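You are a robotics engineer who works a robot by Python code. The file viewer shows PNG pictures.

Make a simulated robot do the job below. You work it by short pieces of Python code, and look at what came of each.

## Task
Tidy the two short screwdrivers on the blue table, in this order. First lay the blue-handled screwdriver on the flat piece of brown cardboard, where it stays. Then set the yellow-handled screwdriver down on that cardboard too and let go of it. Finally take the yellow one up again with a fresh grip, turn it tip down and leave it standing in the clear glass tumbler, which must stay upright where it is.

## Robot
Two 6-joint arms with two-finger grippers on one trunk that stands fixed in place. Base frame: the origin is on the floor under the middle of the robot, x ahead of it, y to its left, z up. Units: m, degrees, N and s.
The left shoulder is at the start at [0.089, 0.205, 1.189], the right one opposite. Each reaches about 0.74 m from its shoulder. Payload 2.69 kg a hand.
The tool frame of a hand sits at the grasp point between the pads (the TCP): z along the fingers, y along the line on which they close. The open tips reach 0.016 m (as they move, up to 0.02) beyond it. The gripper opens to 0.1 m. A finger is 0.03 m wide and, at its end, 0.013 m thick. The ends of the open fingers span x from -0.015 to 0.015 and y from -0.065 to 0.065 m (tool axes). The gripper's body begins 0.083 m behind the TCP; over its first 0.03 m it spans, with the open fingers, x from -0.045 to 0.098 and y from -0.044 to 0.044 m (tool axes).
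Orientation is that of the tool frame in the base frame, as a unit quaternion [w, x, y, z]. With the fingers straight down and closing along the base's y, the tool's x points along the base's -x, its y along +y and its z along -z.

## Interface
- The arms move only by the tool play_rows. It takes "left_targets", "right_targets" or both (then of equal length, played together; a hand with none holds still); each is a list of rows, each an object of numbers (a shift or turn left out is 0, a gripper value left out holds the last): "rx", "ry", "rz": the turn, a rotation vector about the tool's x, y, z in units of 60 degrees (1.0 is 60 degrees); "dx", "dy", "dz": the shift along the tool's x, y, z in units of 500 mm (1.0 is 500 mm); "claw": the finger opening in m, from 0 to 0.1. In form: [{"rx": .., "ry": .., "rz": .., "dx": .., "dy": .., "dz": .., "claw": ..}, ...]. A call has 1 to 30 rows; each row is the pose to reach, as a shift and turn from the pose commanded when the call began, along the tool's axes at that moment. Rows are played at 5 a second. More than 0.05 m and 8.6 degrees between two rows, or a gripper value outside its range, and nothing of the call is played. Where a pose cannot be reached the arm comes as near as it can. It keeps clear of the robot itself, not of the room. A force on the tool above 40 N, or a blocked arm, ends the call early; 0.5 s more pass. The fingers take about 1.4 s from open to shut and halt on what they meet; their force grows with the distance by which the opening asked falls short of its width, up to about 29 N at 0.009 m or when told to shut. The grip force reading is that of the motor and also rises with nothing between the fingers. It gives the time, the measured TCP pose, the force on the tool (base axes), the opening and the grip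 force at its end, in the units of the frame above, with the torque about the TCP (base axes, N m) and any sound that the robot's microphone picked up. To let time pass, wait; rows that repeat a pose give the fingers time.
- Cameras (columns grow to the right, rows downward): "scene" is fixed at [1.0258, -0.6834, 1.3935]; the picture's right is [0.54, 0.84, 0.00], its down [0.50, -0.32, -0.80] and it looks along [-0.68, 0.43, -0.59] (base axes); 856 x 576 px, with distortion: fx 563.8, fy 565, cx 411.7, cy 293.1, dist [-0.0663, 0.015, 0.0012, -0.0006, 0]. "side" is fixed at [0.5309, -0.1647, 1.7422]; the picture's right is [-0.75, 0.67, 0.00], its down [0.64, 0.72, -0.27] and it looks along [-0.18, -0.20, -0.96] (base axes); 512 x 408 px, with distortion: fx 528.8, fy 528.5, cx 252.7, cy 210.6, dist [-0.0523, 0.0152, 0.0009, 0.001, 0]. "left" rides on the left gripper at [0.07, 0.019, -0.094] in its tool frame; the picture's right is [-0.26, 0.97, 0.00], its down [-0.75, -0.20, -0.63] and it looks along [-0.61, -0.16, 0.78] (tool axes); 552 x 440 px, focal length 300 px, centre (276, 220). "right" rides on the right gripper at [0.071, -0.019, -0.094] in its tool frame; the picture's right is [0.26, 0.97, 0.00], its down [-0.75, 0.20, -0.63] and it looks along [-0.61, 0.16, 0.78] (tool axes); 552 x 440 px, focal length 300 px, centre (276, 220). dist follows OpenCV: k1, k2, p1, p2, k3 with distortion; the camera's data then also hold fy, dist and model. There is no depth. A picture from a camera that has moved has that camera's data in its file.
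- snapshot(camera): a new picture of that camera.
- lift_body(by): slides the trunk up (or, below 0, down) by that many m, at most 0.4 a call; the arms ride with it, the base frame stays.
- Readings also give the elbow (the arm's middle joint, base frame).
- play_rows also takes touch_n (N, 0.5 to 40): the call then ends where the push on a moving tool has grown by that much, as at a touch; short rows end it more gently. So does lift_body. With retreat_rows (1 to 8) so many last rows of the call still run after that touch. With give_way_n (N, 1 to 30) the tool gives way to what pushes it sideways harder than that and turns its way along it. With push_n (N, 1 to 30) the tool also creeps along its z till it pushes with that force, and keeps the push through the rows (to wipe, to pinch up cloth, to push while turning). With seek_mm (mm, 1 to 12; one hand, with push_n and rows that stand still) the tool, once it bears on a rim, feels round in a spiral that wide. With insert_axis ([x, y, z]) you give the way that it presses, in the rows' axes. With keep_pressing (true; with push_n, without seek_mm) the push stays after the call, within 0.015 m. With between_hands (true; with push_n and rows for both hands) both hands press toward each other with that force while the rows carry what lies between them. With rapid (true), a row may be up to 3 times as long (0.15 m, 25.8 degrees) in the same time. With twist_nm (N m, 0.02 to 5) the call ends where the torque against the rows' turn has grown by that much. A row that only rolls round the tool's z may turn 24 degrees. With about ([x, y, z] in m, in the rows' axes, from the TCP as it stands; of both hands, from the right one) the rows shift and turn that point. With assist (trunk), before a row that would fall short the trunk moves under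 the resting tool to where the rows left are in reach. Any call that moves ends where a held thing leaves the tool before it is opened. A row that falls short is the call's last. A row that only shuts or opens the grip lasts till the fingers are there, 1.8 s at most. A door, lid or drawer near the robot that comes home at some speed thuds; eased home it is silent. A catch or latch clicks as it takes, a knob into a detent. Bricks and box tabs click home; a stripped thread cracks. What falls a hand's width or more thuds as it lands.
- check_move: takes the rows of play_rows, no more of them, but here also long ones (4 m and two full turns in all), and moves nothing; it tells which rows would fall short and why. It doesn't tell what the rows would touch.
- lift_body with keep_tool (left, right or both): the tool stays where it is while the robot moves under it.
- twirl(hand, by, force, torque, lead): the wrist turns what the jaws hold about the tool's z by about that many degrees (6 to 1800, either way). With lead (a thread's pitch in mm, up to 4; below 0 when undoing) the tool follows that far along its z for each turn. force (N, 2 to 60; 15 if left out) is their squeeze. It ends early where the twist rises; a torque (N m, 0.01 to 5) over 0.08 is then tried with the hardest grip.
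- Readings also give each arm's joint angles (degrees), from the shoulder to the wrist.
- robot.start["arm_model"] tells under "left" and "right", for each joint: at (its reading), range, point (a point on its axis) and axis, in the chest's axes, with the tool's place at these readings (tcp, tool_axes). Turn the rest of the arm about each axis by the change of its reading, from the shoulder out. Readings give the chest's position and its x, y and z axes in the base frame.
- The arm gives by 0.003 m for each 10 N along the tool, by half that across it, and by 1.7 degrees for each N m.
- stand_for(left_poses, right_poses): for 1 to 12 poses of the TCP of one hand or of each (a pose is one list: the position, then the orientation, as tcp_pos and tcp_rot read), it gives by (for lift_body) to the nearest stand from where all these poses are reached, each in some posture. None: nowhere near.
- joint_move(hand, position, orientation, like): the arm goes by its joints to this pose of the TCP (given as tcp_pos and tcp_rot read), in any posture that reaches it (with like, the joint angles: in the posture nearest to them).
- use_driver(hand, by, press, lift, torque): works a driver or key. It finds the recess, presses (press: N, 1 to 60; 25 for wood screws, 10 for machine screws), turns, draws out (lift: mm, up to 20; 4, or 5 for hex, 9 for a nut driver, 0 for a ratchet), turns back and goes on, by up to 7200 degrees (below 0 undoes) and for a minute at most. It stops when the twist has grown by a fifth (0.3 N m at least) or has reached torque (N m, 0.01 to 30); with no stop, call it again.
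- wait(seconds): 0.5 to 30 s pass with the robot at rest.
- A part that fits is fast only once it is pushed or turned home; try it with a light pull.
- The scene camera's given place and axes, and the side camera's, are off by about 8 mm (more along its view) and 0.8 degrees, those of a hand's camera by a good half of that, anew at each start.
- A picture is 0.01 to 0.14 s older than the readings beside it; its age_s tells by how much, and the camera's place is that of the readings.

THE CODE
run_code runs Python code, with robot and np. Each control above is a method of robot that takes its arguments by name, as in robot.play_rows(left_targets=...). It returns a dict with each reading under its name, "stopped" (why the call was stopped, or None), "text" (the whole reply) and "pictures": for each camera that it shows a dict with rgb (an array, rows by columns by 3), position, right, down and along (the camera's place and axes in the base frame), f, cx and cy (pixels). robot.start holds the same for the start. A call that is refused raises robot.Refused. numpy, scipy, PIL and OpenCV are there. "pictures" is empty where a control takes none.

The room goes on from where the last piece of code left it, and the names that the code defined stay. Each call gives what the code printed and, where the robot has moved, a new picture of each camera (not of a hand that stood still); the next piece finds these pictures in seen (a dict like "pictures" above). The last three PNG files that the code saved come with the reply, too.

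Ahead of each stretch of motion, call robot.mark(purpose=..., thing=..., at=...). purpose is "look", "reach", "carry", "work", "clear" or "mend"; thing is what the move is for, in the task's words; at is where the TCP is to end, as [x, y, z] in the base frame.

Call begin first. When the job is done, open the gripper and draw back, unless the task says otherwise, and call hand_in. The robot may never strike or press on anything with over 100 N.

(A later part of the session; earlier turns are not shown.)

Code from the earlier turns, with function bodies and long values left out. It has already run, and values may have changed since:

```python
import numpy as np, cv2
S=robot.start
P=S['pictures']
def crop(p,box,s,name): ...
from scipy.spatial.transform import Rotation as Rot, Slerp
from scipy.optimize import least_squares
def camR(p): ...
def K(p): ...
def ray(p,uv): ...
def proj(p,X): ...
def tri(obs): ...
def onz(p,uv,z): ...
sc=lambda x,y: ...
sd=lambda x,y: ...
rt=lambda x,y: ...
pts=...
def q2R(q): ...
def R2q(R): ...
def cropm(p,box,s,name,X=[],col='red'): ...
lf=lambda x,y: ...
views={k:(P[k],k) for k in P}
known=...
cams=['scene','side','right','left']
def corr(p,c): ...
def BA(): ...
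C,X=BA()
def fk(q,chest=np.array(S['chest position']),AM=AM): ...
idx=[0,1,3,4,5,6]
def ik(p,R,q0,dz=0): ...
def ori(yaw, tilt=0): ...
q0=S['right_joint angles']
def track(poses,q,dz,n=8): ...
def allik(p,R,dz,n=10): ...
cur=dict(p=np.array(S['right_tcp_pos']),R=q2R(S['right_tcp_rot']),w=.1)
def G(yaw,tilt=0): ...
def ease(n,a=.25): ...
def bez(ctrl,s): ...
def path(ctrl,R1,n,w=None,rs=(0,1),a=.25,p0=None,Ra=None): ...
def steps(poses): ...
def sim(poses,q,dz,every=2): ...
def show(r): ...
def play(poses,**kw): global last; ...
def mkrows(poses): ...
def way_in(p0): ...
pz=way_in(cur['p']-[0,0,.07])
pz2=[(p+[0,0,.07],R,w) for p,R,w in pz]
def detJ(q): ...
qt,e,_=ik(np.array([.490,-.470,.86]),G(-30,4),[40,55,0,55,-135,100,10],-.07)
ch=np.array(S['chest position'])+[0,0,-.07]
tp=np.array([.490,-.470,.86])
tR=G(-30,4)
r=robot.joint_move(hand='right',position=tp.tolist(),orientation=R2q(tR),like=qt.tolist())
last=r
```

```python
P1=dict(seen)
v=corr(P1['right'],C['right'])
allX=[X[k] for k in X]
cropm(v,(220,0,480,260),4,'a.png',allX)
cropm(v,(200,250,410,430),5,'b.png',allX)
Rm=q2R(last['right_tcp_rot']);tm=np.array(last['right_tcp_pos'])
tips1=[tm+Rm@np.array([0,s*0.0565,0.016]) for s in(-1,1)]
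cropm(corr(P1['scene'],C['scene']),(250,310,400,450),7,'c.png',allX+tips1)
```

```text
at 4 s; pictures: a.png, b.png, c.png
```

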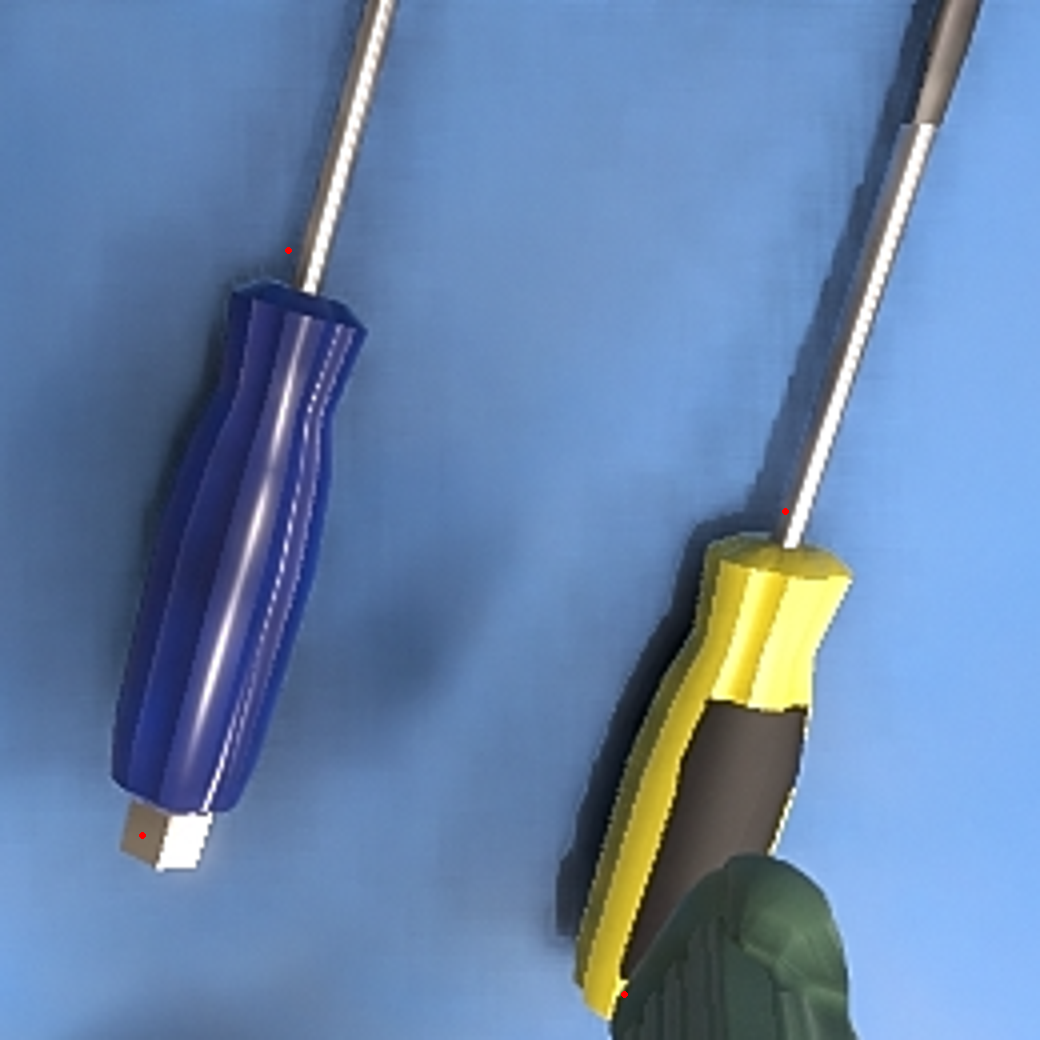

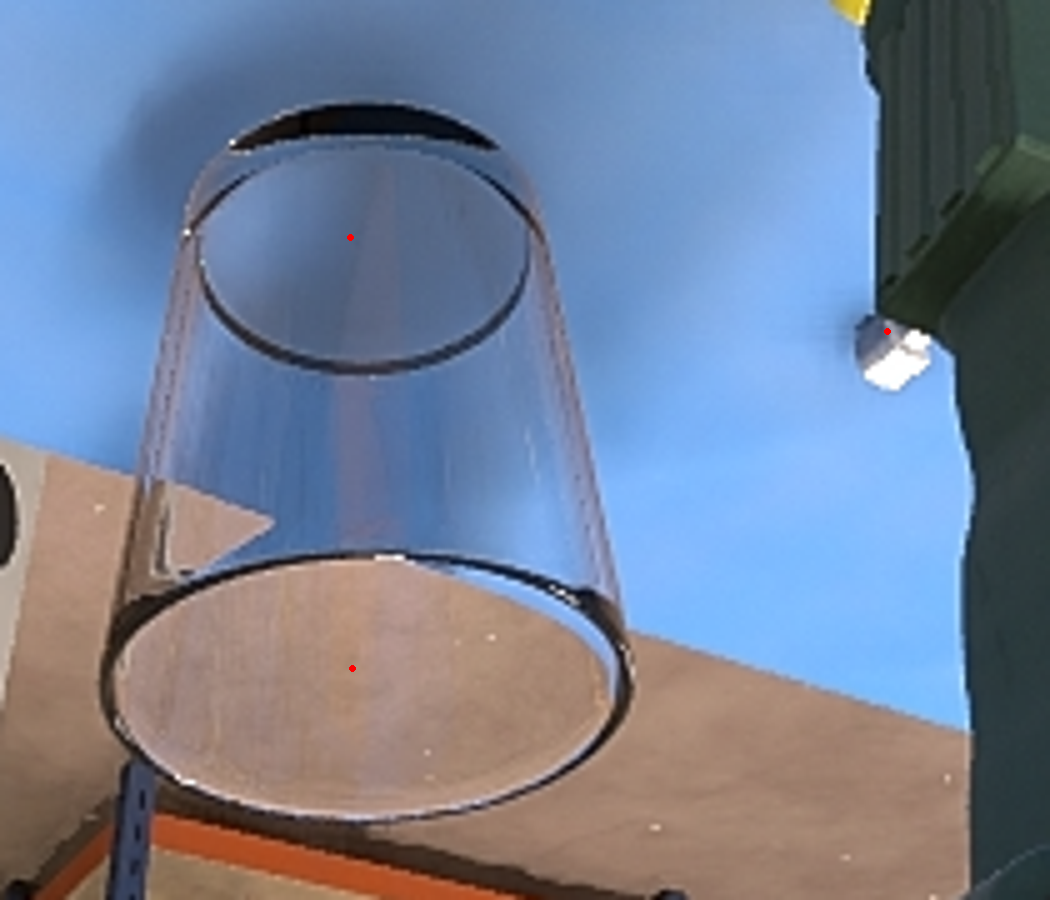

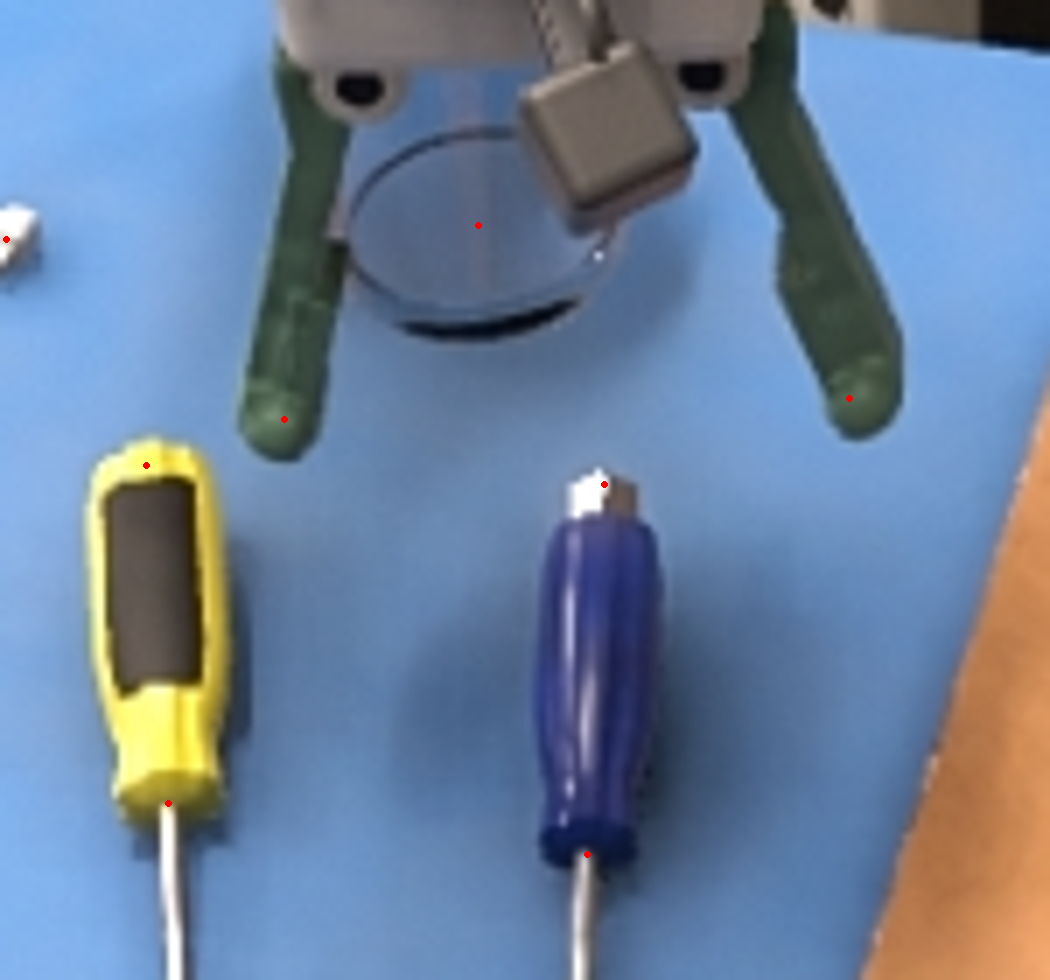

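```python
views['r1']=(P1['right'],'right')
a1=lambda x,y:(220+x/4-.5,y/4-.5)
b1=lambda x,y:(200+x/5-.5,250+y/5-.5)
pts['bneck']['r1']=a1(308,293);pts['yneck']['r1']=a1(790,546)
pts['bneck']['side']=sd(340,482);pts['yneck'].pop('right',None)
pts['s2']['r1']=b1(894,345)
pts['yblade']=dict(r1=a1(925,124),side=sd(207,315))
pts['yin1']=dict(r1=a1(709,701),scene=sc(194,549),side=sd(407,251),right=rt(187,443))
known+=[('scene',tips1[0],(250+282/7-.5,310+428/7-.5),1.),('scene',tips1[1],(250+855/7-.5,310+407/7-.5),1.)] if proj(P1['scene'],tips1[0])[0,0]<330 else [('scene',tips1[1],(250+282/7-.5,310+428/7-.5),1.),('scene',tips1[0],(250+855/7-.5,310+407/7-.5),1.)]
s6=lambda x,y:(190+x/6-.5,270+y/6-.5);d7=lambda x,y:(180+x/7-.5,70+y/7-.5)
circ={'rim':{'r1':[b1(*u) for u in[(106,685),(160,605),(260,568),(380,555),(500,570),(590,608),(628,685),(590,758),(500,803),(370,822),(240,803),(140,752)]],
 'scene':[s6(*u) for u in[(597,220),(640,153),(760,116),(850,140),(882,195),(840,258),(730,293),(635,280)]],
 'side':[d7(*u) for u in[(232,670),(280,562),(385,526),(490,570),(529,670),(490,765),(385,808),(275,772)]],
 'right':[rt(*u) for u in[(352,255),(385,172),(470,147),(570,187),(639,300),(615,388),(520,427),(410,378)]]},
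 'gin':{'r1':[b1(*u) for u in[(197,245),(240,185),(490,180),(532,245),(490,325),(365,368),(245,330)]],
 'scene':[s6(*u) for u in[(652,445),(690,380),(775,353),(860,378),(888,425),(680,490)]],
 'side':[d7(*u) for u in[(275,745),(315,682),(395,657),(465,688),(498,740)]],
 'right':[rt(*u) for u in[(460,180),(485,255),(540,293),(610,303)]]}}
for k in circ: pts.pop(k,None)
def BA():
    names=list(pts)
    X0=np.array([tri([(views[c][0],uv) for c,uv in pts[k].items()])[0] for k in names])
    def res(x):
        C={c:x[6*i:6*i+6] for i,c in enumerate(cams)};g=x[24:30];X=dict(zip(names,x[30:].reshape(-1,3)))
        V={v:corr(p,C[c]) for v,(p,c) in views.items()}
        r=[]
        for c in cams:
            k=1 if c in('scene','side') else .55
            r+=list(C[c][:3]/(np.array([.005,.005,.008])*k))+list(C[c][3:]/(np.radians(.5)*k))
        for k in names:
            s=.5 if k in 'ABCD' else (2. if ('end' in k) else 1.)
            for v,uv in pts[k].items(): r+=list((proj(V[v],X[k])[0]-uv)/s)
        for v,Xk,uv,s in known: r+=list((proj(V[v],Xk)[0]-uv)/s)
        zs=np.array([X[k][2] for k in 'ABCD']); r+=list((zs-zs.mean())/.0003)
        for k,z,rad,s in(('rim',g[2],g[3],.001),('gin',g[4],g[5],.002)):
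            for v,l in circ[k].items(): r+=[(np.linalg.norm(onz(V[v],uv,z)[:2]-g[:2])-rad)/s for uv in l]
        return np.array(r)
    o=least_squares(res,np.r_[np.zeros(24),.34,-.427,.842,.037,.76,.032,X0.ravel()],x_scale=.01)
    cov=np.linalg.inv(o.jac.T@o.jac);sd_=np.sqrt(np.diag(cov))[30:].reshape(-1,3)
    C={c:o.x[6*i:6*i+6] for i,c in enumerate(cams)};X=dict(zip(names,o.x[30:].reshape(-1,3)))
    print('cost',o.cost,len(o.fun)-len(o.x),'glass',o.x[24:30])
    for c in cams: print(c,C[c][:3],np.degrees(C[c][3:]))
    for k,s in zip(names,sd_): print(k,X[k],s)
    return C,X,o.x[24:30]
C,X,glass=BA()
v=corr(P1['right'],C['right'])
z=X['bneck'][2]+.003
for l,r_ in(((232,293),(367,330)),((222,385),(333,420)),((165,520),(318,565)),((135,630),(290,665)),((112,775),(235,805))):
    a,b=onz(v,a1(*l),z),onz(v,a1(*r_),z);print('blue',(a+b)/2,np.linalg.norm(a-b))
for l,r_ in(((708,548),(852,575)),((696,625),(816,660)),((630,770),(797,800))):
    a,b=onz(v,a1(*l),z),onz(v,a1(*r_),z);print('yel',(a+b)/2,np.linalg.norm(a-b))
```

```text
cost 22.17489371930808 116 glass [ 0.3393 -0.4272  0.8445  0.0385  0.7636  0.0323]
scene [-0.0009 -0.0026 -0.0067] [-0.2085  0.3582  0.6154]
side [-0.0004  0.0005  0.0023] [-0.6894  0.174  -0.4685]
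right [-0.0015 -0.0048  0.0029] [ 0.3771  0.2751 -0.0083]
left [-0.004  -0.001  -0.0047] [ 0.1366 -0.2667 -0.0925]
A [ 0.4448 -0.3227  0.7617] [0.0008 0.0007 0.0015]
B [ 0.562  -0.2037  0.7617] [0.0009 0.0009 0.0015]
C [ 0.7439 -0.3852  0.7617] [0.001  0.0011 0.0015]
D [ 0.6251 -0.5032  0.7618] [0.0009 0.0009 0.0015]
btip [ 0.6028 -0.5376  0.756 ] [0.0013 0.0013 0.0022]
bneck [ 0.5272 -0.494   0.7635] [0.001  0.0008 0.0027]
bend [ 0.4463 -0.4471  0.775 ] [0.0024 0.0021 0.0037]
ytip [ 0.5487 -0.591   0.7577] [0.0022 0.0024 0.0045]
yneck [ 0.4707 -0.5612  0.7663] [0.0014 0.0011 0.0025]
yend [ 0.3805 -0.5285  0.7707] [0.0024 0.0021 0.0037]
s1 [ 0.2405 -0.5751  0.7645] [0.0027 0.0016 0.0033]
s2 [ 0.2777 -0.5249  0.7592] [0.0013 0.001  0.0017]
yblade [ 0.525  -0.5812  0.7616] [0.0021 0.006  0.0122]
yin1 [ 0.4506 -0.5447  0.7743] [0.0011 0.001  0.0019]
blue [ 0.5256 -0.4923  0.7665] 0.02026380754188585
blue [ 0.5143 -0.4863  0.7665] 0.01753671142351193
blue [ 0.4951 -0.4757  0.7665] 0.025657396513136973
blue [ 0.479  -0.4664  0.7665] 0.026862848209373916
blue [ 0.4543 -0.4522  0.7665] 0.02307019241368555
yel [ 0.4685 -0.5595  0.7665] 0.025370105291412176
yel [ 0.455  -0.5555  0.7665] 0.023138295930913634
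yel [ 0.4284 -0.5475  0.7665] 0.03302215545259079
at 4 s; pictures: none, as the robot has not moved
```

```python
gb=np.array([.486,-.4705,.778])
pz=path([gb+[0,0,.03],gb],G(-30,4),7,w=.054,a=.35)
r=play(pz)
if not r['stopped'] and abs(r['right_wrist_force'][2])<4:
    r=play([(gb,G(-30,4),0.0)])
```

```text
{'stopped': None, 't': 6.3, 'right_tcp_pos': [0.486, -0.4705, 0.7774], 'right_tcp_rot': [0.008, 0.965, -0.261, 0.033], 'right_wrist_force': [0.0, -0.9, 0.9], 'right_ft_torque': [0.04, 0.01, 0.01], 'right_gripper_width': 0.0541, 'right_grip_force': 0.1, 'right_joint angles': [34.5, 51.5, 0.0, 51.1, -136.9, 92.7, 10.5], 'right_elbow': [0.2361, -0.4193, 0.9755], "right joints allow a turn about the tool's z of": [160.0, -180.0], 'chest position': [-0.0005, -0.0003, 1.0964]}
right joints allow a turn about the tool's z of: [160.0, -180.0]
{'stopped': None, 't': 7.4, 'right_tcp_pos': [0.4857, -0.4706, 0.7773], 'right_tcp_rot': [0.008, 0.965, -0.261, 0.033], 'right_wrist_force': [-0.5, -0.2, -0.5], 'right_mean force': [-0.22, 0.06, 0.02], 'right_ft_torque': [0.0, -0.02, 0.01], 'right_gripper_width': 0.027, 'right_grip_force': 28.7, 'right_joint angles': [34.5, 51.5, 0.0, 51.1, -136.9, 92.8, 10.5], 'right_elbow': [0.2361, -0.4193, 0.9755], "right joints allow a turn about the tool's z of": [160.0, -180.0], 'chest position': [-0.0005, -0.0002, 1.0964]}
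right joints allow a turn about the tool's z of: [160.0, -180.0]
at 7 s; pictures: scene, right, side
```

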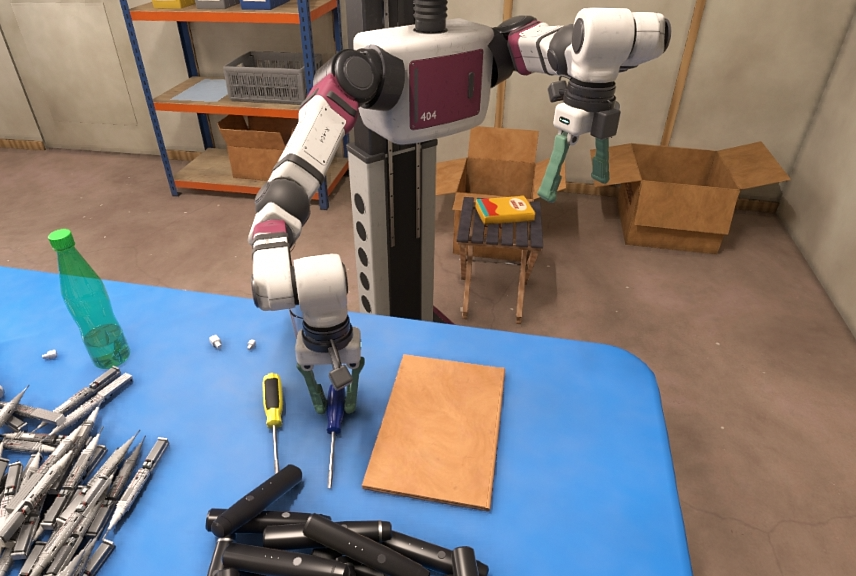

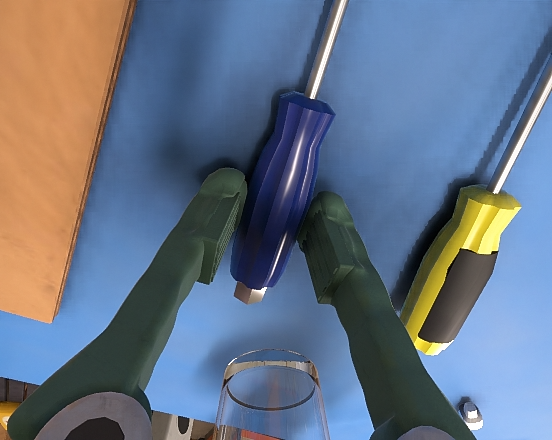

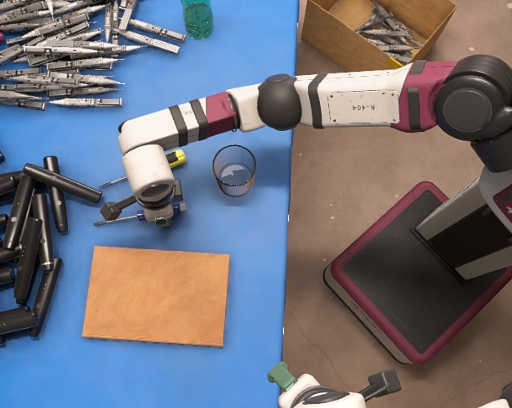

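```python
P2=dict(seen)
cu=(X['D']-X['A']);cu[2]=0;cu/=np.linalg.norm(cu);cv_=np.array([-cu[1],cu[0],0])
def card(u,v,z): p=X['A']+u*cu+v*cv_;p[2]=z;return p
pb=card(.080,.118,.792)
pz=path([gb+[0,0,.075],pb+[0,0,.06],pb],G(-43,4),12,rs=(.15,.85),a=.3)
print(steps(pz));sim(pz,last['right_joint angles'],-.0684,3)
ck=robot.check_move(right_targets=mkrows(pz))['text'];print(ck)
if 'short' not in ck:
    robot.mark(purpose='carry',thing='blue-handled screwdriver',at=card(.080,.118,.785).tolist())
    r=play(pz)
    if not r['stopped']:
        r=play([(pb-[0,0,d],G(-43,4),None) for d in(.002,.004,.006,.008,.010)],touch_n=2.0)
```

```text
(np.float64(0.029088573863020155), np.float64(2.1992481203007554))
0 [ 0.486 -0.47   0.782] [  35   52   52 -137   93   11] 0.0
3 [ 0.506 -0.436  0.824] [  40   50   57 -139  102   18] 0.0
6 [ 0.548 -0.361  0.835] [  49   40   55 -149  105   30] 0.0
9 [ 0.582 -0.3    0.807] [  55   30   44 -158   98   36] 0.0
11 [ 0.585 -0.296  0.792] [  55   29   40 -159   95   36] 0.0
every row is in reach
{'stopped': None, 't': 10.1, 'right_tcp_pos': [0.5842, -0.2959, 0.7921], 'right_tcp_rot': [0.015, 0.93, -0.365, 0.032], 'right_wrist_force': [0.7, 0.3, -0.7], 'right_ft_torque': [0.02, 0.02, 0.01], 'right_gripper_width': 0.027, 'right_grip_force': 29.1, 'right_joint angles': [55.6, 28.5, 0.0, 39.8, -158.9, 95.1, 36.0], 'right_elbow': [0.3331, -0.3059, 0.9891], "right joints allow a turn about the tool's z of": [130.0, -200.0], 'chest position': [-0.0003, -0.0002, 1.0964]}
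right joints allow a turn about the tool's z of: [130.0, -200.0]
{'stopped': "stopped in row 5 (right hand): the force on the tool changed by as much as was asked; the commanded pose now lies on the row's line, as far along as the tool got", 't': 11.7, 'right_tcp_pos': [0.5858, -0.2962, 0.7854], 'right_tcp_rot': [0.014, 0.93, -0.365, 0.03], 'right_wrist_force': [-0.1, -1.0, -0.1], 'right_ft_torque': [0.02, -0.01, 0.0], 'right_gripper_width': 0.027, 'right_grip_force': 28.7, 'right_joint angles': [55.7, 28.2, 0.0, 38.3, -159.1, 93.7, 35.7], 'right_elbow': [0.336, -0.3028, 0.9891], "right joints allow a turn about the tool's z of": [130.0, -200.0], 'chest position': [-0.0004, -0.0002, 1.0964]}
right joints allow a turn about the tool's z of: [130.0, -200.0]
stopped in row 5 (right hand): the force on the tool changed by as much as was asked; the commanded pose now lies on the row's line, as far along as the tool got
cur<-measured
at 12 s; pictures: scene, right, side
```

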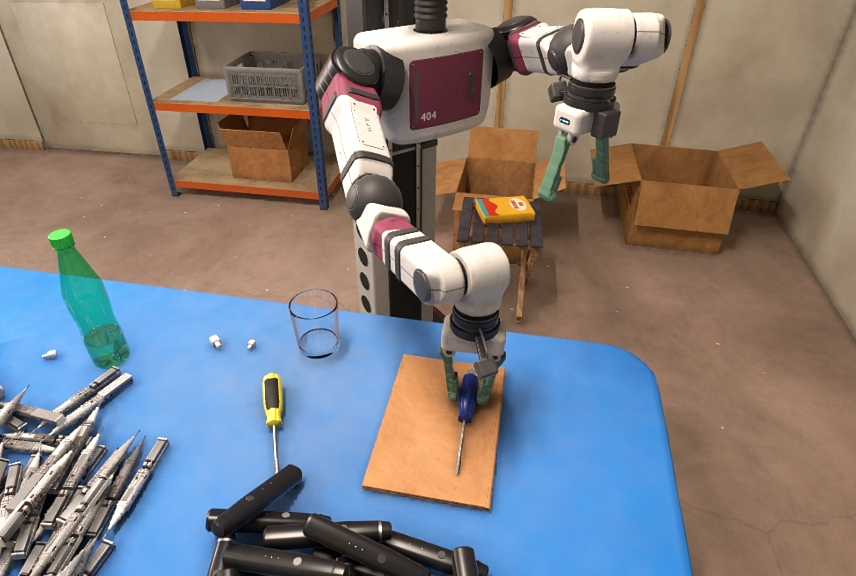

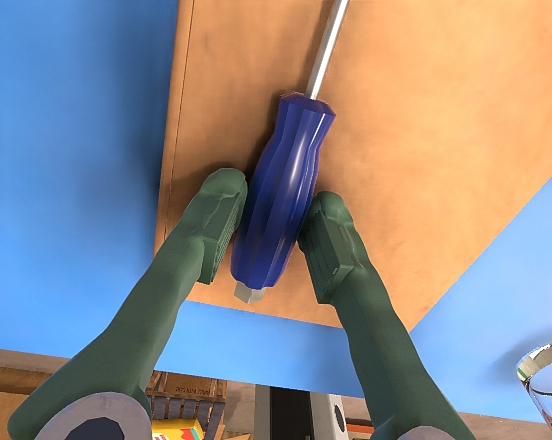

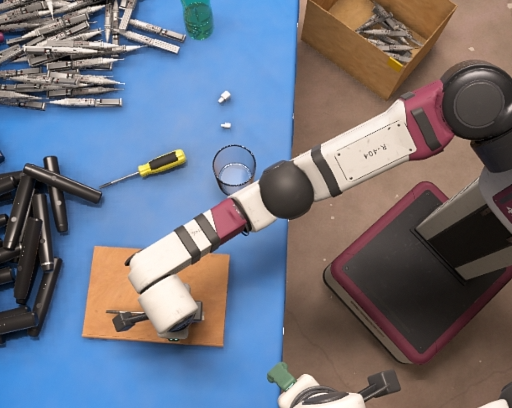

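```python
v=corr(P2['right'],C['right'])
print(tri([(v,(493.5,192)),(corr(P1['right'],C['right']),pts['yneck']['r1']),(corr(P['side'],C['side']),pts['yneck']['side']),(corr(P['scene'],C['scene']),pts['yneck']['scene'])]))
vs=corr(P['side'],C['side'])
for uv,z in((sd(147,338),.757),(sd(345,260),.766),(sd(470,215),.771),(sd(577,177),.773)): print(onz(vs,uv,z))
gy=np.array([.423,-.5445,.779])
dy=np.array([np.cos(np.radians(-20)),np.sin(np.radians(-20)),-.085])
ax=[gy-[0,0,.0085]+dy*s for s in np.linspace(-.045,.135,9)]
cropm(v,(370,40,552,380),3,'a.png',ax)
cropm(vs,(80,130,210,210),8,'b.png',ax)
pz=path([cur['p']+[0,0,.11],gy+[0,0,.13],gy+[0,0,.035]],G(-20,4),13,w=.06,rs=(.12,.9),a=.3)
print(steps(pz));sim(pz,last['right_joint angles'],-.0684,1)
print(robot.check_move(right_targets=mkrows(pz))['text'])
```

```text
(array([ 0.4703, -0.561 ,  0.7654]), [array([ 5.4, -1.3]), array([-0.6,  0.2]), array([0.7, 0.3]), array([0.1, 0.1])])
[ 0.5486 -0.5919  0.757 ]
[ 0.471  -0.5621  0.766 ]
[ 0.4232 -0.5424  0.771 ]
[ 0.3822 -0.5262  0.773 ]
(np.float64(0.04027316554366724), np.float64(3.220819221397289))
0 [ 0.586 -0.296  0.791] [  56   28   39 -159   95   36] 0.0
1 [ 0.584 -0.299  0.806] [  56   30   42 -158   98   36] 0.0
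2 [ 0.576 -0.311  0.827] [  55   32   47 -156  103   36] 0.0
3 [ 0.561 -0.334  0.849] [  53   37   54 -152  107   33] 0.0
4 [ 0.54  -0.366  0.865] [  50   42   59 -147  110   29] 0.0
5 [ 0.519 -0.398  0.874] [  46   48   62 -141  111   25] 0.0
6 [ 0.497 -0.432  0.877] [  42   54   63 -135  110   19] 0.0
7 [ 0.475 -0.466  0.876] [  38   60   63 -130  107   13] 0.0
8 [ 0.453 -0.499  0.868] [  33   64   61 -125  103    6] 0.0
9 [ 0.435 -0.526  0.853] [  29   67   57 -122   99   -1] 0.0
10 [ 0.426 -0.54   0.834] [  26   67   55 -121   95   -5] 0.0
11 [ 0.423 -0.544  0.819] [  25   66   53 -121   93   -6] 0.0
12 [ 0.423 -0.544  0.814] [  25   66   53 -121   92   -6] 0.0
every row is in reach
at 12 s; pictures: scene, side, a.png, b.png
```

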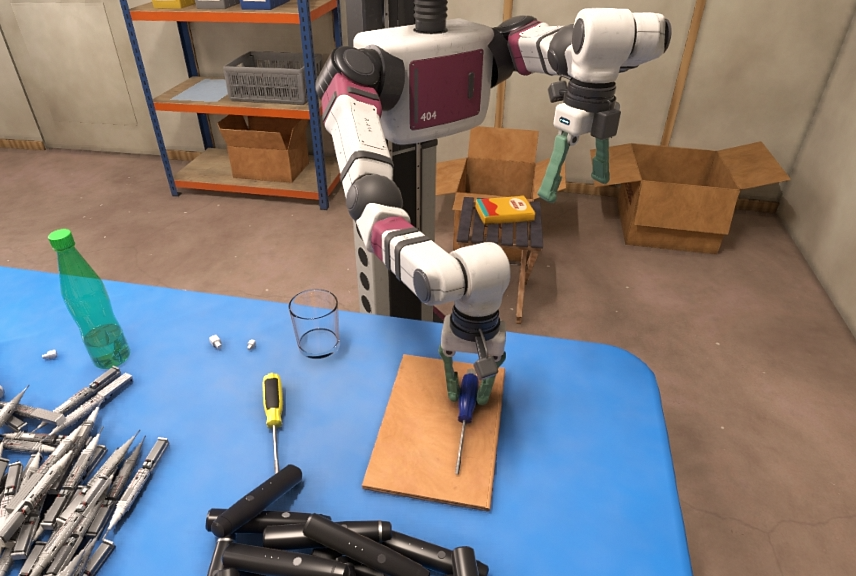

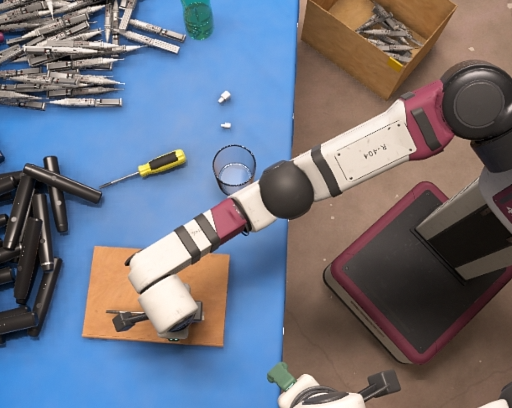

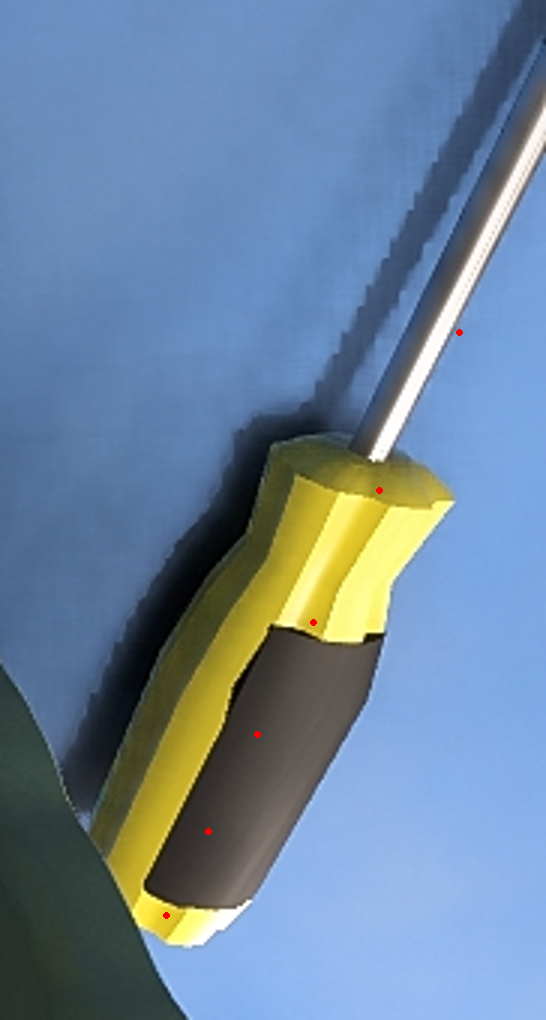

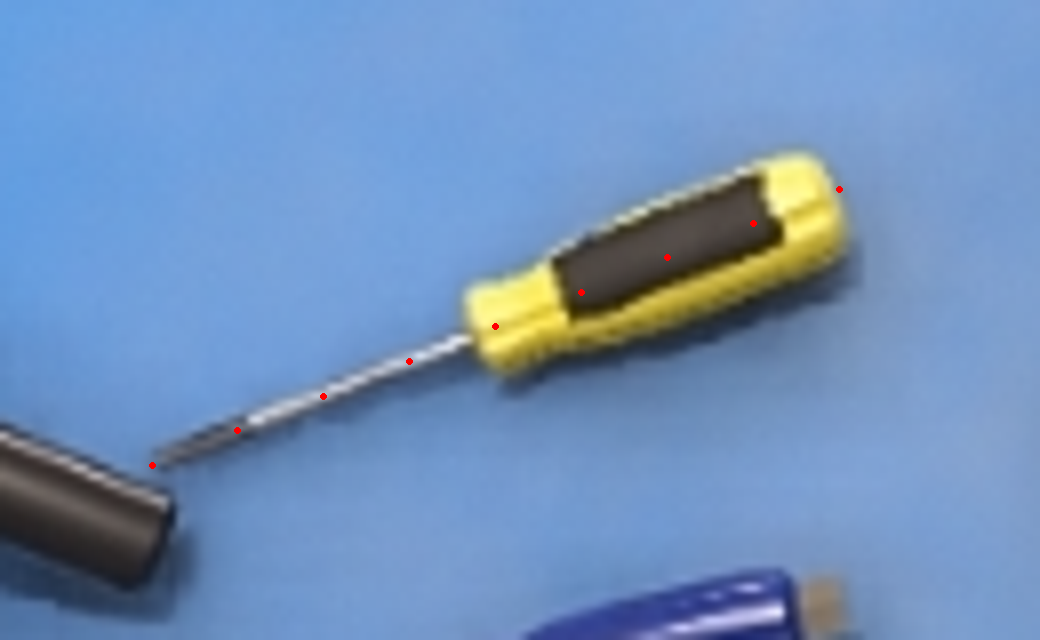

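```python
gy=np.array([.4225,-.544,.779])
robot.mark(purpose='clear',thing='blue-handled screwdriver',at=cur['p'].tolist())
r=play([(cur['p'],cur['R'],.058)])
robot.mark(purpose='reach',thing='yellow-handled screwdriver',at=gy.tolist())
p0=cur['p']
pz=path([p0+[0,0,.06],p0+[-.01,-.02,.095],gy+[.02,.02,.10],gy+[0,0,.07],gy],G(-20.5,4),15,w=.058,rs=(.12,.85),a=.3)
print(steps(pz));print(np.array([p for p,_,_ in pz]).round(3))
r=play(pz)
```

```text
{'stopped': None, 't': 12.8, 'right_tcp_pos': [0.5846, -0.2965, 0.7861], 'right_tcp_rot': [0.014, 0.93, -0.365, 0.03], 'right_wrist_force': [-0.7, -0.2, -0.5], 'right_mean force': [0.24, 0.09, -0.14], 'right_ft_torque': [-0.03, -0.01, 0.01], 'right_gripper_width': 0.0582, 'right_grip_force': 0.1, 'right_joint angles': [55.5, 28.2, 0.0, 38.6, -159.1, 93.9, 35.8], 'right_elbow': [0.3361, -0.3026, 0.991], "right joints allow a turn about the tool's z of": [130.0, -200.0], 'chest position': [-0.0005, -0.0002, 1.0964]}
right joints allow a turn about the tool's z of: [130.0, -200.0]
(np.float64(0.03620428032201866), np.float64(2.9028233441415474))
[[ 0.586 -0.296  0.789]
 [ 0.585 -0.297  0.801]
 [ 0.582 -0.303  0.82 ]
 [ 0.571 -0.32   0.84 ]
 [ 0.554 -0.348  0.853]
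 [ 0.535 -0.378  0.86 ]
 [ 0.515 -0.408  0.863]
 [ 0.495 -0.439  0.863]
 [ 0.475 -0.469  0.859]
 [ 0.455 -0.498  0.851]
 [ 0.437 -0.525  0.836]
 [ 0.426 -0.539  0.814]
 [ 0.423 -0.543  0.795]
 [ 0.423 -0.544  0.783]
 [ 0.422 -0.544  0.779]]
{'stopped': None, 't': 16.1, 'right_tcp_pos': [0.421, -0.544, 0.7773], 'right_tcp_rot': [0.004, 0.983, -0.178, 0.036], 'right_wrist_force': [0.0, 0.0, -0.2], 'right_ft_torque': [0.02, 0.0, 0.01], 'right_gripper_width': 0.0582, 'right_grip_force': 0.2, 'right_joint angles': [23.3, 62.4, 0.0, 50.0, -123.0, 87.4, -7.5], 'right_elbow': [0.1835, -0.4552, 0.9919], "right joints allow a turn about the tool's z of": [180.0, -160.0], 'chest position': [-0.0004, -0.0003, 1.0964]}
right joints allow a turn about the tool's z of: [180.0, -160.0]
at 16 s; pictures: scene, right, side
```

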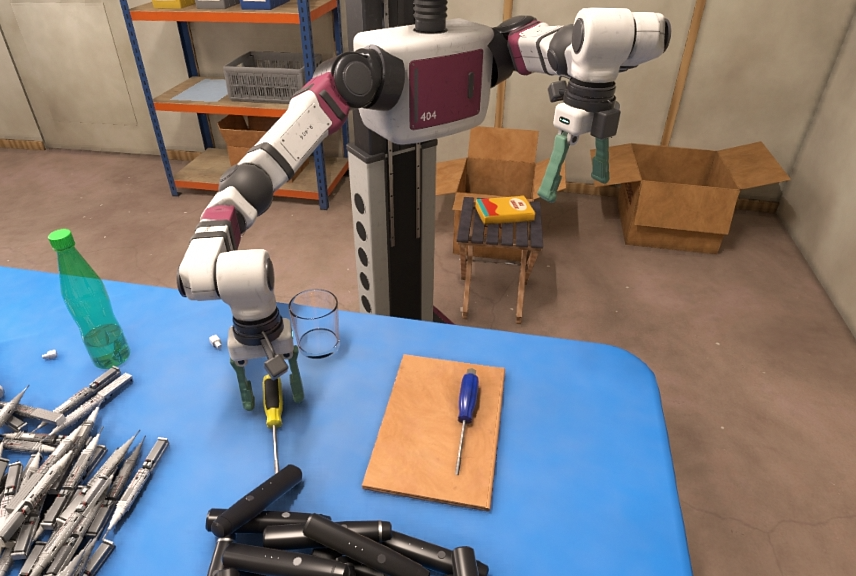

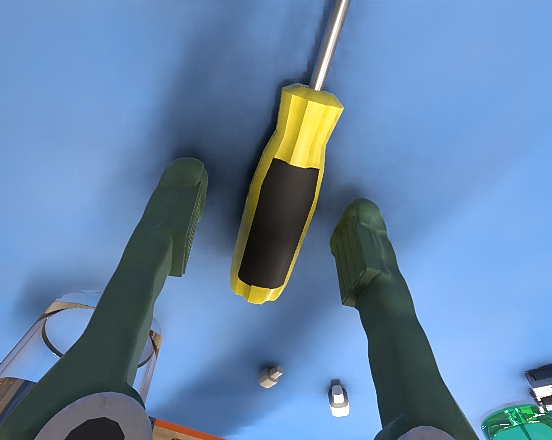

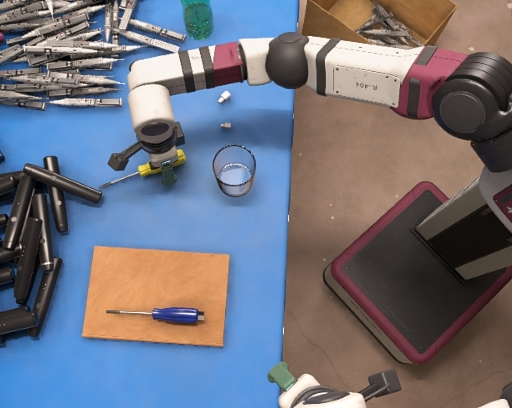

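```python
cur['p']=np.array([.4213,-.544,.7778])
r=play([(cur['p'],cur['R'],0.0)])
V={k:corr(P[k],C[k]) for k in P}
print('black end',tri([(V['scene'],(292,475)),(V['side'],(99,197))]))
gc=np.array([glass[0],glass[1],0]);bot=np.array([.17,-.739])
py=card(.078,.048,.785);print(py)
tl=10
Rg=G(-45,tl)
axw=np.array([np.cos(np.radians(-45)),np.sin(np.radians(-45)),-.1]);axw/=np.linalg.norm(axw)
ax_t=Rg.T@axw;tip_t=Rg.T@(np.array([0,0,-.008])+axw*.142);print(ax_t,tip_t)
def fin(psi,lean,tip):
    rel=np.degrees(np.arctan2(ax_t[2],ax_t[0]))
    R=G(psi+180,rel+lean-90);return np.array(tip)-R@tip_t,R
for psi in(60,66,72,78):
  for l0 in(0,10,18):
    qa=ik(py,Rg,[47,39,0,55,-147,107,37],-.0684)[0]
    Q,E,Js=track([(py+[0,0,.06],Rg),fin(psi,l0,gc+[0,0,.865]),fin(psi,18,gc+[0,0,.764])],qa,-.0684,6)
    dmin=min(np.linalg.norm((J[3]*(1-s)+J[5]*s)[:2]-bot) for J in Js for s in np.linspace(0,1,6))
    print(psi,l0,E.max().round(),Q[5][idx].round(),round(detJ(Q[5]),2),Q[-1][idx].round(),Js[-1][5].round(3),round(dmin,3))
```

```text
{'stopped': None, 't': 17.5, 'right_tcp_pos': [0.4215, -0.5435, 0.7777], 'right_tcp_rot': [0.004, 0.983, -0.179, 0.036], 'right_wrist_force': [0.8, 0.5, -0.2], 'right_mean force': [-0.11, 0.06, 0.12], 'right_ft_torque': [0.0, -0.01, 0.01], 'right_gripper_width': 0.0296, 'right_grip_force': 28.8, 'right_joint angles': [23.4, 62.3, 0.0, 50.0, -123.1, 87.5, -7.4], 'right_elbow': [0.184, -0.46, 0.9933], "right joints allow a turn about the tool's z of": [180.0, -160.0], 'chest position': [-0.0005, -0.0003, 1.0964]}
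right joints allow a turn about the tool's z of: [180.0, -160.0]
black end (array([ 0.5608, -0.5734,  0.7614]), [array([-0.3, -0.1]), array([0. , 0.2])])
[ 0.5339 -0.344   0.785 ]
[ 0.9626 -0.      0.2708] [ 0.1353 -0.      0.0463]
60 0 13.0 [-44. 101.  80.  13.  81.  54.] -0.08 [-61. 116.  98.  25.  54.  35.] [ 0.272 -0.543  1.016] 0.147
60 10 24.0 [-33. 100.  81.  -1.  76.  66.] -0.06 [-24.  83.  87. -31.  62.  80.] [ 0.272 -0.543  1.016] 0.182
60 18 27.0 [-25. 101.  83. -13.  71.  79.] -0.03 [-24.  83.  87. -31.  62.  80.] [ 0.272 -0.543  1.016] 0.209
66 0 0.0 [-38.  98.  78.   5.  84.  58.] -0.17 [-17.  79.  82. -38.  72.  81.] [ 0.285 -0.55   1.016] 0.151
66 10 12.0 [-32. 101.  80.  -3.  79.  66.] -0.05 [-17.  79.  82. -38.  72.  81.] [ 0.285 -0.55   1.016] 0.183
66 18 17.0 [-24. 101.  82. -15.  75.  76.] -0.03 [-17.  79.  82. -38.  72.  81.] [ 0.285 -0.55   1.016] 0.209
72 0 0.0 [-13.  84.  66. -17.  96.  74.] -0.75 [-11.  76.  77. -44.  81.  80.] [ 0.298 -0.555  1.016] 0.155
72 10 1.0 [-31. 101.  79.  -6.  82.  65.] -0.04 [-11.  76.  77. -44.  81.  80.] [ 0.298 -0.555  1.016] 0.185
72 18 8.0 [-24. 101.  82. -16.  78.  74.] -0.03 [-11.  76.  77. -44.  81.  80.] [ 0.298 -0.555  1.016] 0.209
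78 0 0.0 [ -0.  79.  58. -28. 107.  78.] -0.98 [ -5.  74.  73. -48.  90.  79.] [ 0.311 -0.558  1.016] 0.163
78 10 0.0 [ -8.  87.  70. -27.  95.  79.] -0.65 [ -5.  74.  73. -48.  90.  79.] [ 0.311 -0.558  1.016] 0.189
78 18 0.0 [-14.  95.  80. -26.  86.  78.] -0.27 [ -5.  74.  73. -48.  90.  79.] [ 0.311 -0.558  1.016] 0.209
at 18 s; pictures: scene, right, side
```

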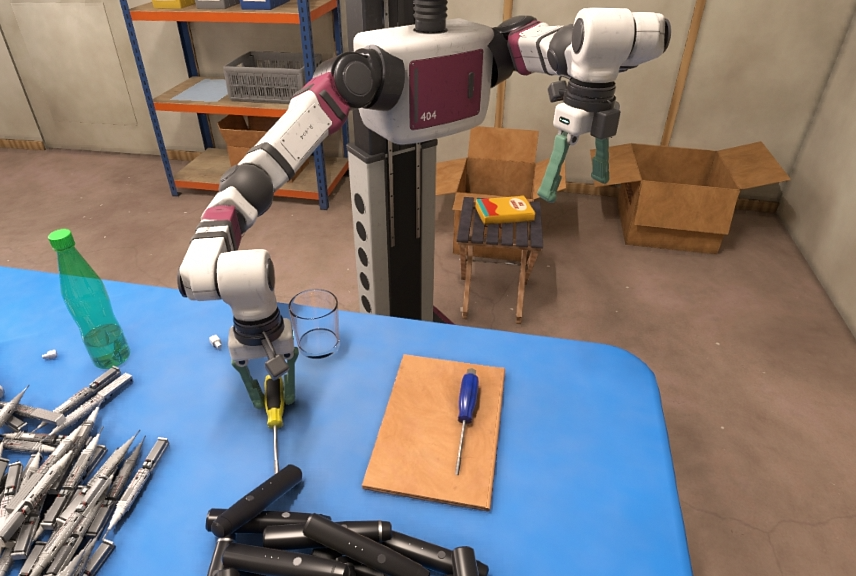

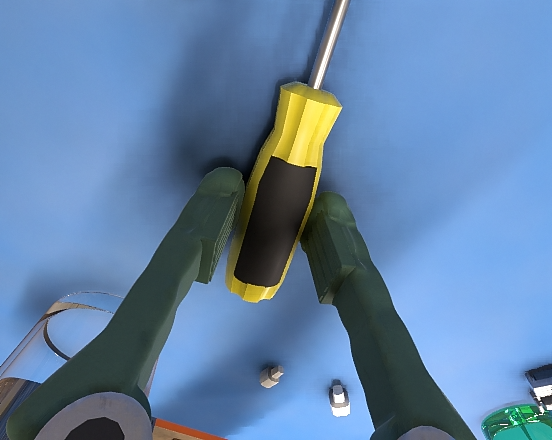

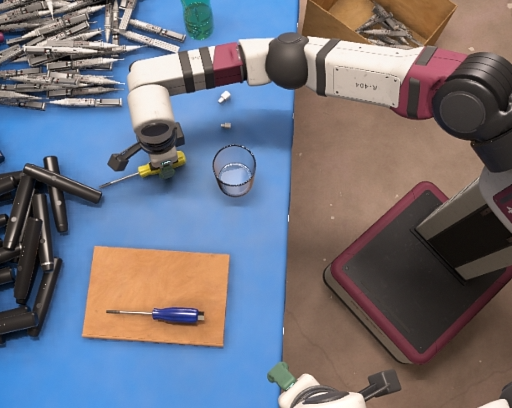

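```python
p0=cur['p'];pa=card(.078,.048,.792)
pz=path([p0+[0,0,.06],p0+[0,0,.11],pa+[-.01,-.02,.075],pa+[0,0,.04],pa],G(-45,4),13,rs=(.2,.88),a=.3)
tt=cur['R'].T@(X['ytip']-p0)
print(steps(pz));print(np.array([np.r_[p,p+R@tt] for p,R,_ in pz]).round(3))
ck=robot.check_move(right_targets=mkrows(pz))['text'];print(ck)
if 'short' not in ck:
    robot.mark(purpose='carry',thing='yellow-handled screwdriver',at=py.tolist())
    r=play(pz)
    if not r['stopped']:
        r=play([(pa-[0,0,d],G(-45,4),None) for d in(.002,.004,.006,.008,.010)],touch_n=2.0)
```

```text
(np.float64(0.034020563919092944), np.float64(3.9581607290803724))
[[ 0.421 -0.544  0.782  0.549 -0.591  0.762]
 [ 0.422 -0.544  0.795  0.549 -0.591  0.775]
 [ 0.424 -0.54   0.817  0.551 -0.587  0.796]
 [ 0.433 -0.524  0.84   0.559 -0.573  0.82 ]
 [ 0.448 -0.497  0.854  0.571 -0.554  0.834]
 [ 0.465 -0.467  0.858  0.583 -0.533  0.838]
 [ 0.481 -0.438  0.857  0.595 -0.512  0.837]
 [ 0.498 -0.409  0.852  0.606 -0.49   0.832]
 [ 0.514 -0.38   0.842  0.616 -0.469  0.822]
 [ 0.527 -0.357  0.827  0.623 -0.453  0.807]
 [ 0.533 -0.346  0.809  0.629 -0.442  0.789]
 [ 0.534 -0.344  0.796  0.63  -0.44   0.776]
 [ 0.534 -0.344  0.792  0.63  -0.44   0.772]]
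every row is in reach
{'stopped': None, 't': 20.5, 'right_tcp_pos': [0.5347, -0.3437, 0.7926], 'right_tcp_rot': [0.011, 0.923, -0.383, 0.035], 'right_wrist_force': [0.0, -0.4, -0.4], 'right_ft_torque': [0.05, 0.02, 0.0], 'right_gripper_width': 0.0294, 'right_grip_force': 28.5, 'right_joint angles': [42.4, 36.5, 0.0, 60.6, -150.2, 102.9, 39.5], 'right_elbow': [0.283, -0.3571, 0.9557], "right joints allow a turn about the tool's z of": [130.0, -210.0], 'chest position': [-0.0003, -0.0002, 1.0964]}
right joints allow a turn about the tool's z of: [130.0, -210.0]
{'stopped': "stopped in row 5 (right hand): the force on the tool changed by as much as was asked; the commanded pose now lies on the row's line, as far along as the tool got", 't': 22.2, 'right_tcp_pos': [0.5349, -0.3426, 0.7866], 'right_tcp_rot': [0.011, 0.923, -0.383, 0.035], 'right_wrist_force': [-0.2, -0.5, 1.5], 'right_ft_torque': [-0.05, 0.04, -0.01], 'right_gripper_width': 0.0294, 'right_grip_force': 29.0, 'right_joint angles': [42.1, 36.2, 0.0, 59.8, -150.5, 101.8, 39.2], 'right_elbow': [0.2858, -0.3541, 0.9511], "right joints allow a turn about the tool's z of": [130.0, -210.0], 'chest position': [-0.0007, -0.0, 1.0964]}
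right joints allow a turn about the tool's z of: [130.0, -210.0]
stopped in row 5 (right hand): the force on the tool changed by as much as was asked; the commanded pose now lies on the row's line, as far along as the tool got
cur<-measured
at 22 s; pictures: scene, right, side
```

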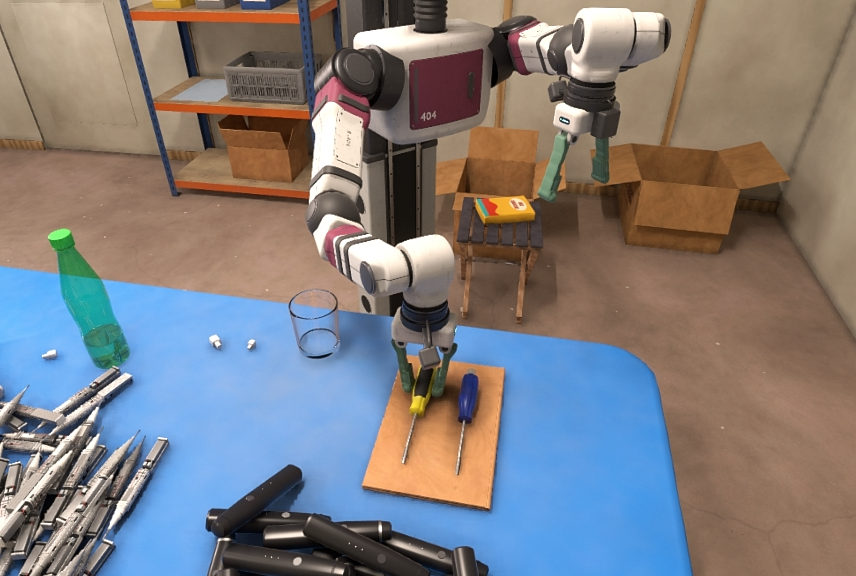

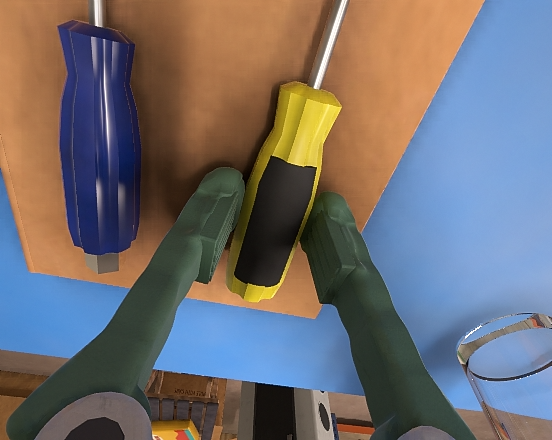

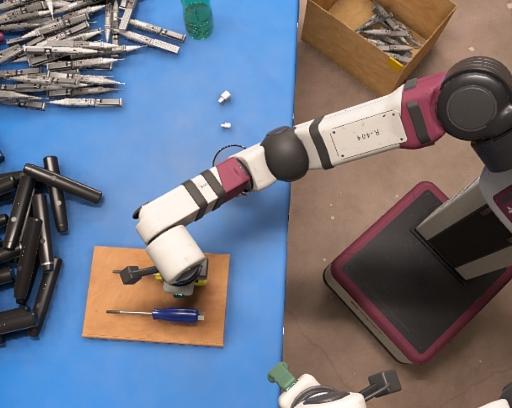

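```python
p0=cur['p'].copy()
up=p0-cu*.008+[0,0,.036]
robot.mark(purpose='clear',thing='yellow-handled screwdriver',at=up.tolist())
r=play([(p0,cur['R'],.058)])
r=play(path([up],G(-45,8),4,w=.058,a=.4))
```

```text
{'stopped': None, 't': 23.1, 'right_tcp_pos': [0.5351, -0.3427, 0.7864], 'right_tcp_rot': [0.011, 0.923, -0.383, 0.035], 'right_wrist_force': [0.0, -1.0, 1.1], 'right_mean force': [-0.2, -0.01, 0.38], 'right_ft_torque': [-0.01, -0.04, -0.01], 'right_gripper_width': 0.0582, 'right_grip_force': 0.0, 'right_joint angles': [42.1, 36.2, 0.0, 59.8, -150.5, 101.8, 39.1], 'right_elbow': [0.2858, -0.3541, 0.9511], "right joints allow a turn about the tool's z of": [130.0, -210.0], 'chest position': [-0.0005, -0.0002, 1.0964]}
right joints allow a turn about the tool's z of: [130.0, -210.0]
{'stopped': None, 't': 24.3, 'right_tcp_pos': [0.5283, -0.3381, 0.8231], 'right_tcp_rot': [0.028, 0.921, -0.383, 0.064], 'right_wrist_force': [0.8, 0.5, -0.6], 'right_ft_torque': [0.01, -0.01, 0.01], 'right_gripper_width': 0.0582, 'right_grip_force': 0.1, 'right_joint angles': [41.6, 37.4, 0.0, 70.9, -151.1, 108.9, 43.4], 'right_elbow': [0.2836, -0.3604, 0.9548], "right joints allow a turn about the tool's z of": [120.0, -210.0], 'chest position': [-0.0004, -0.0002, 1.0964]}
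right joints allow a turn about the tool's z of: [120.0, -210.0]
at 24 s; pictures: scene, right, side
```

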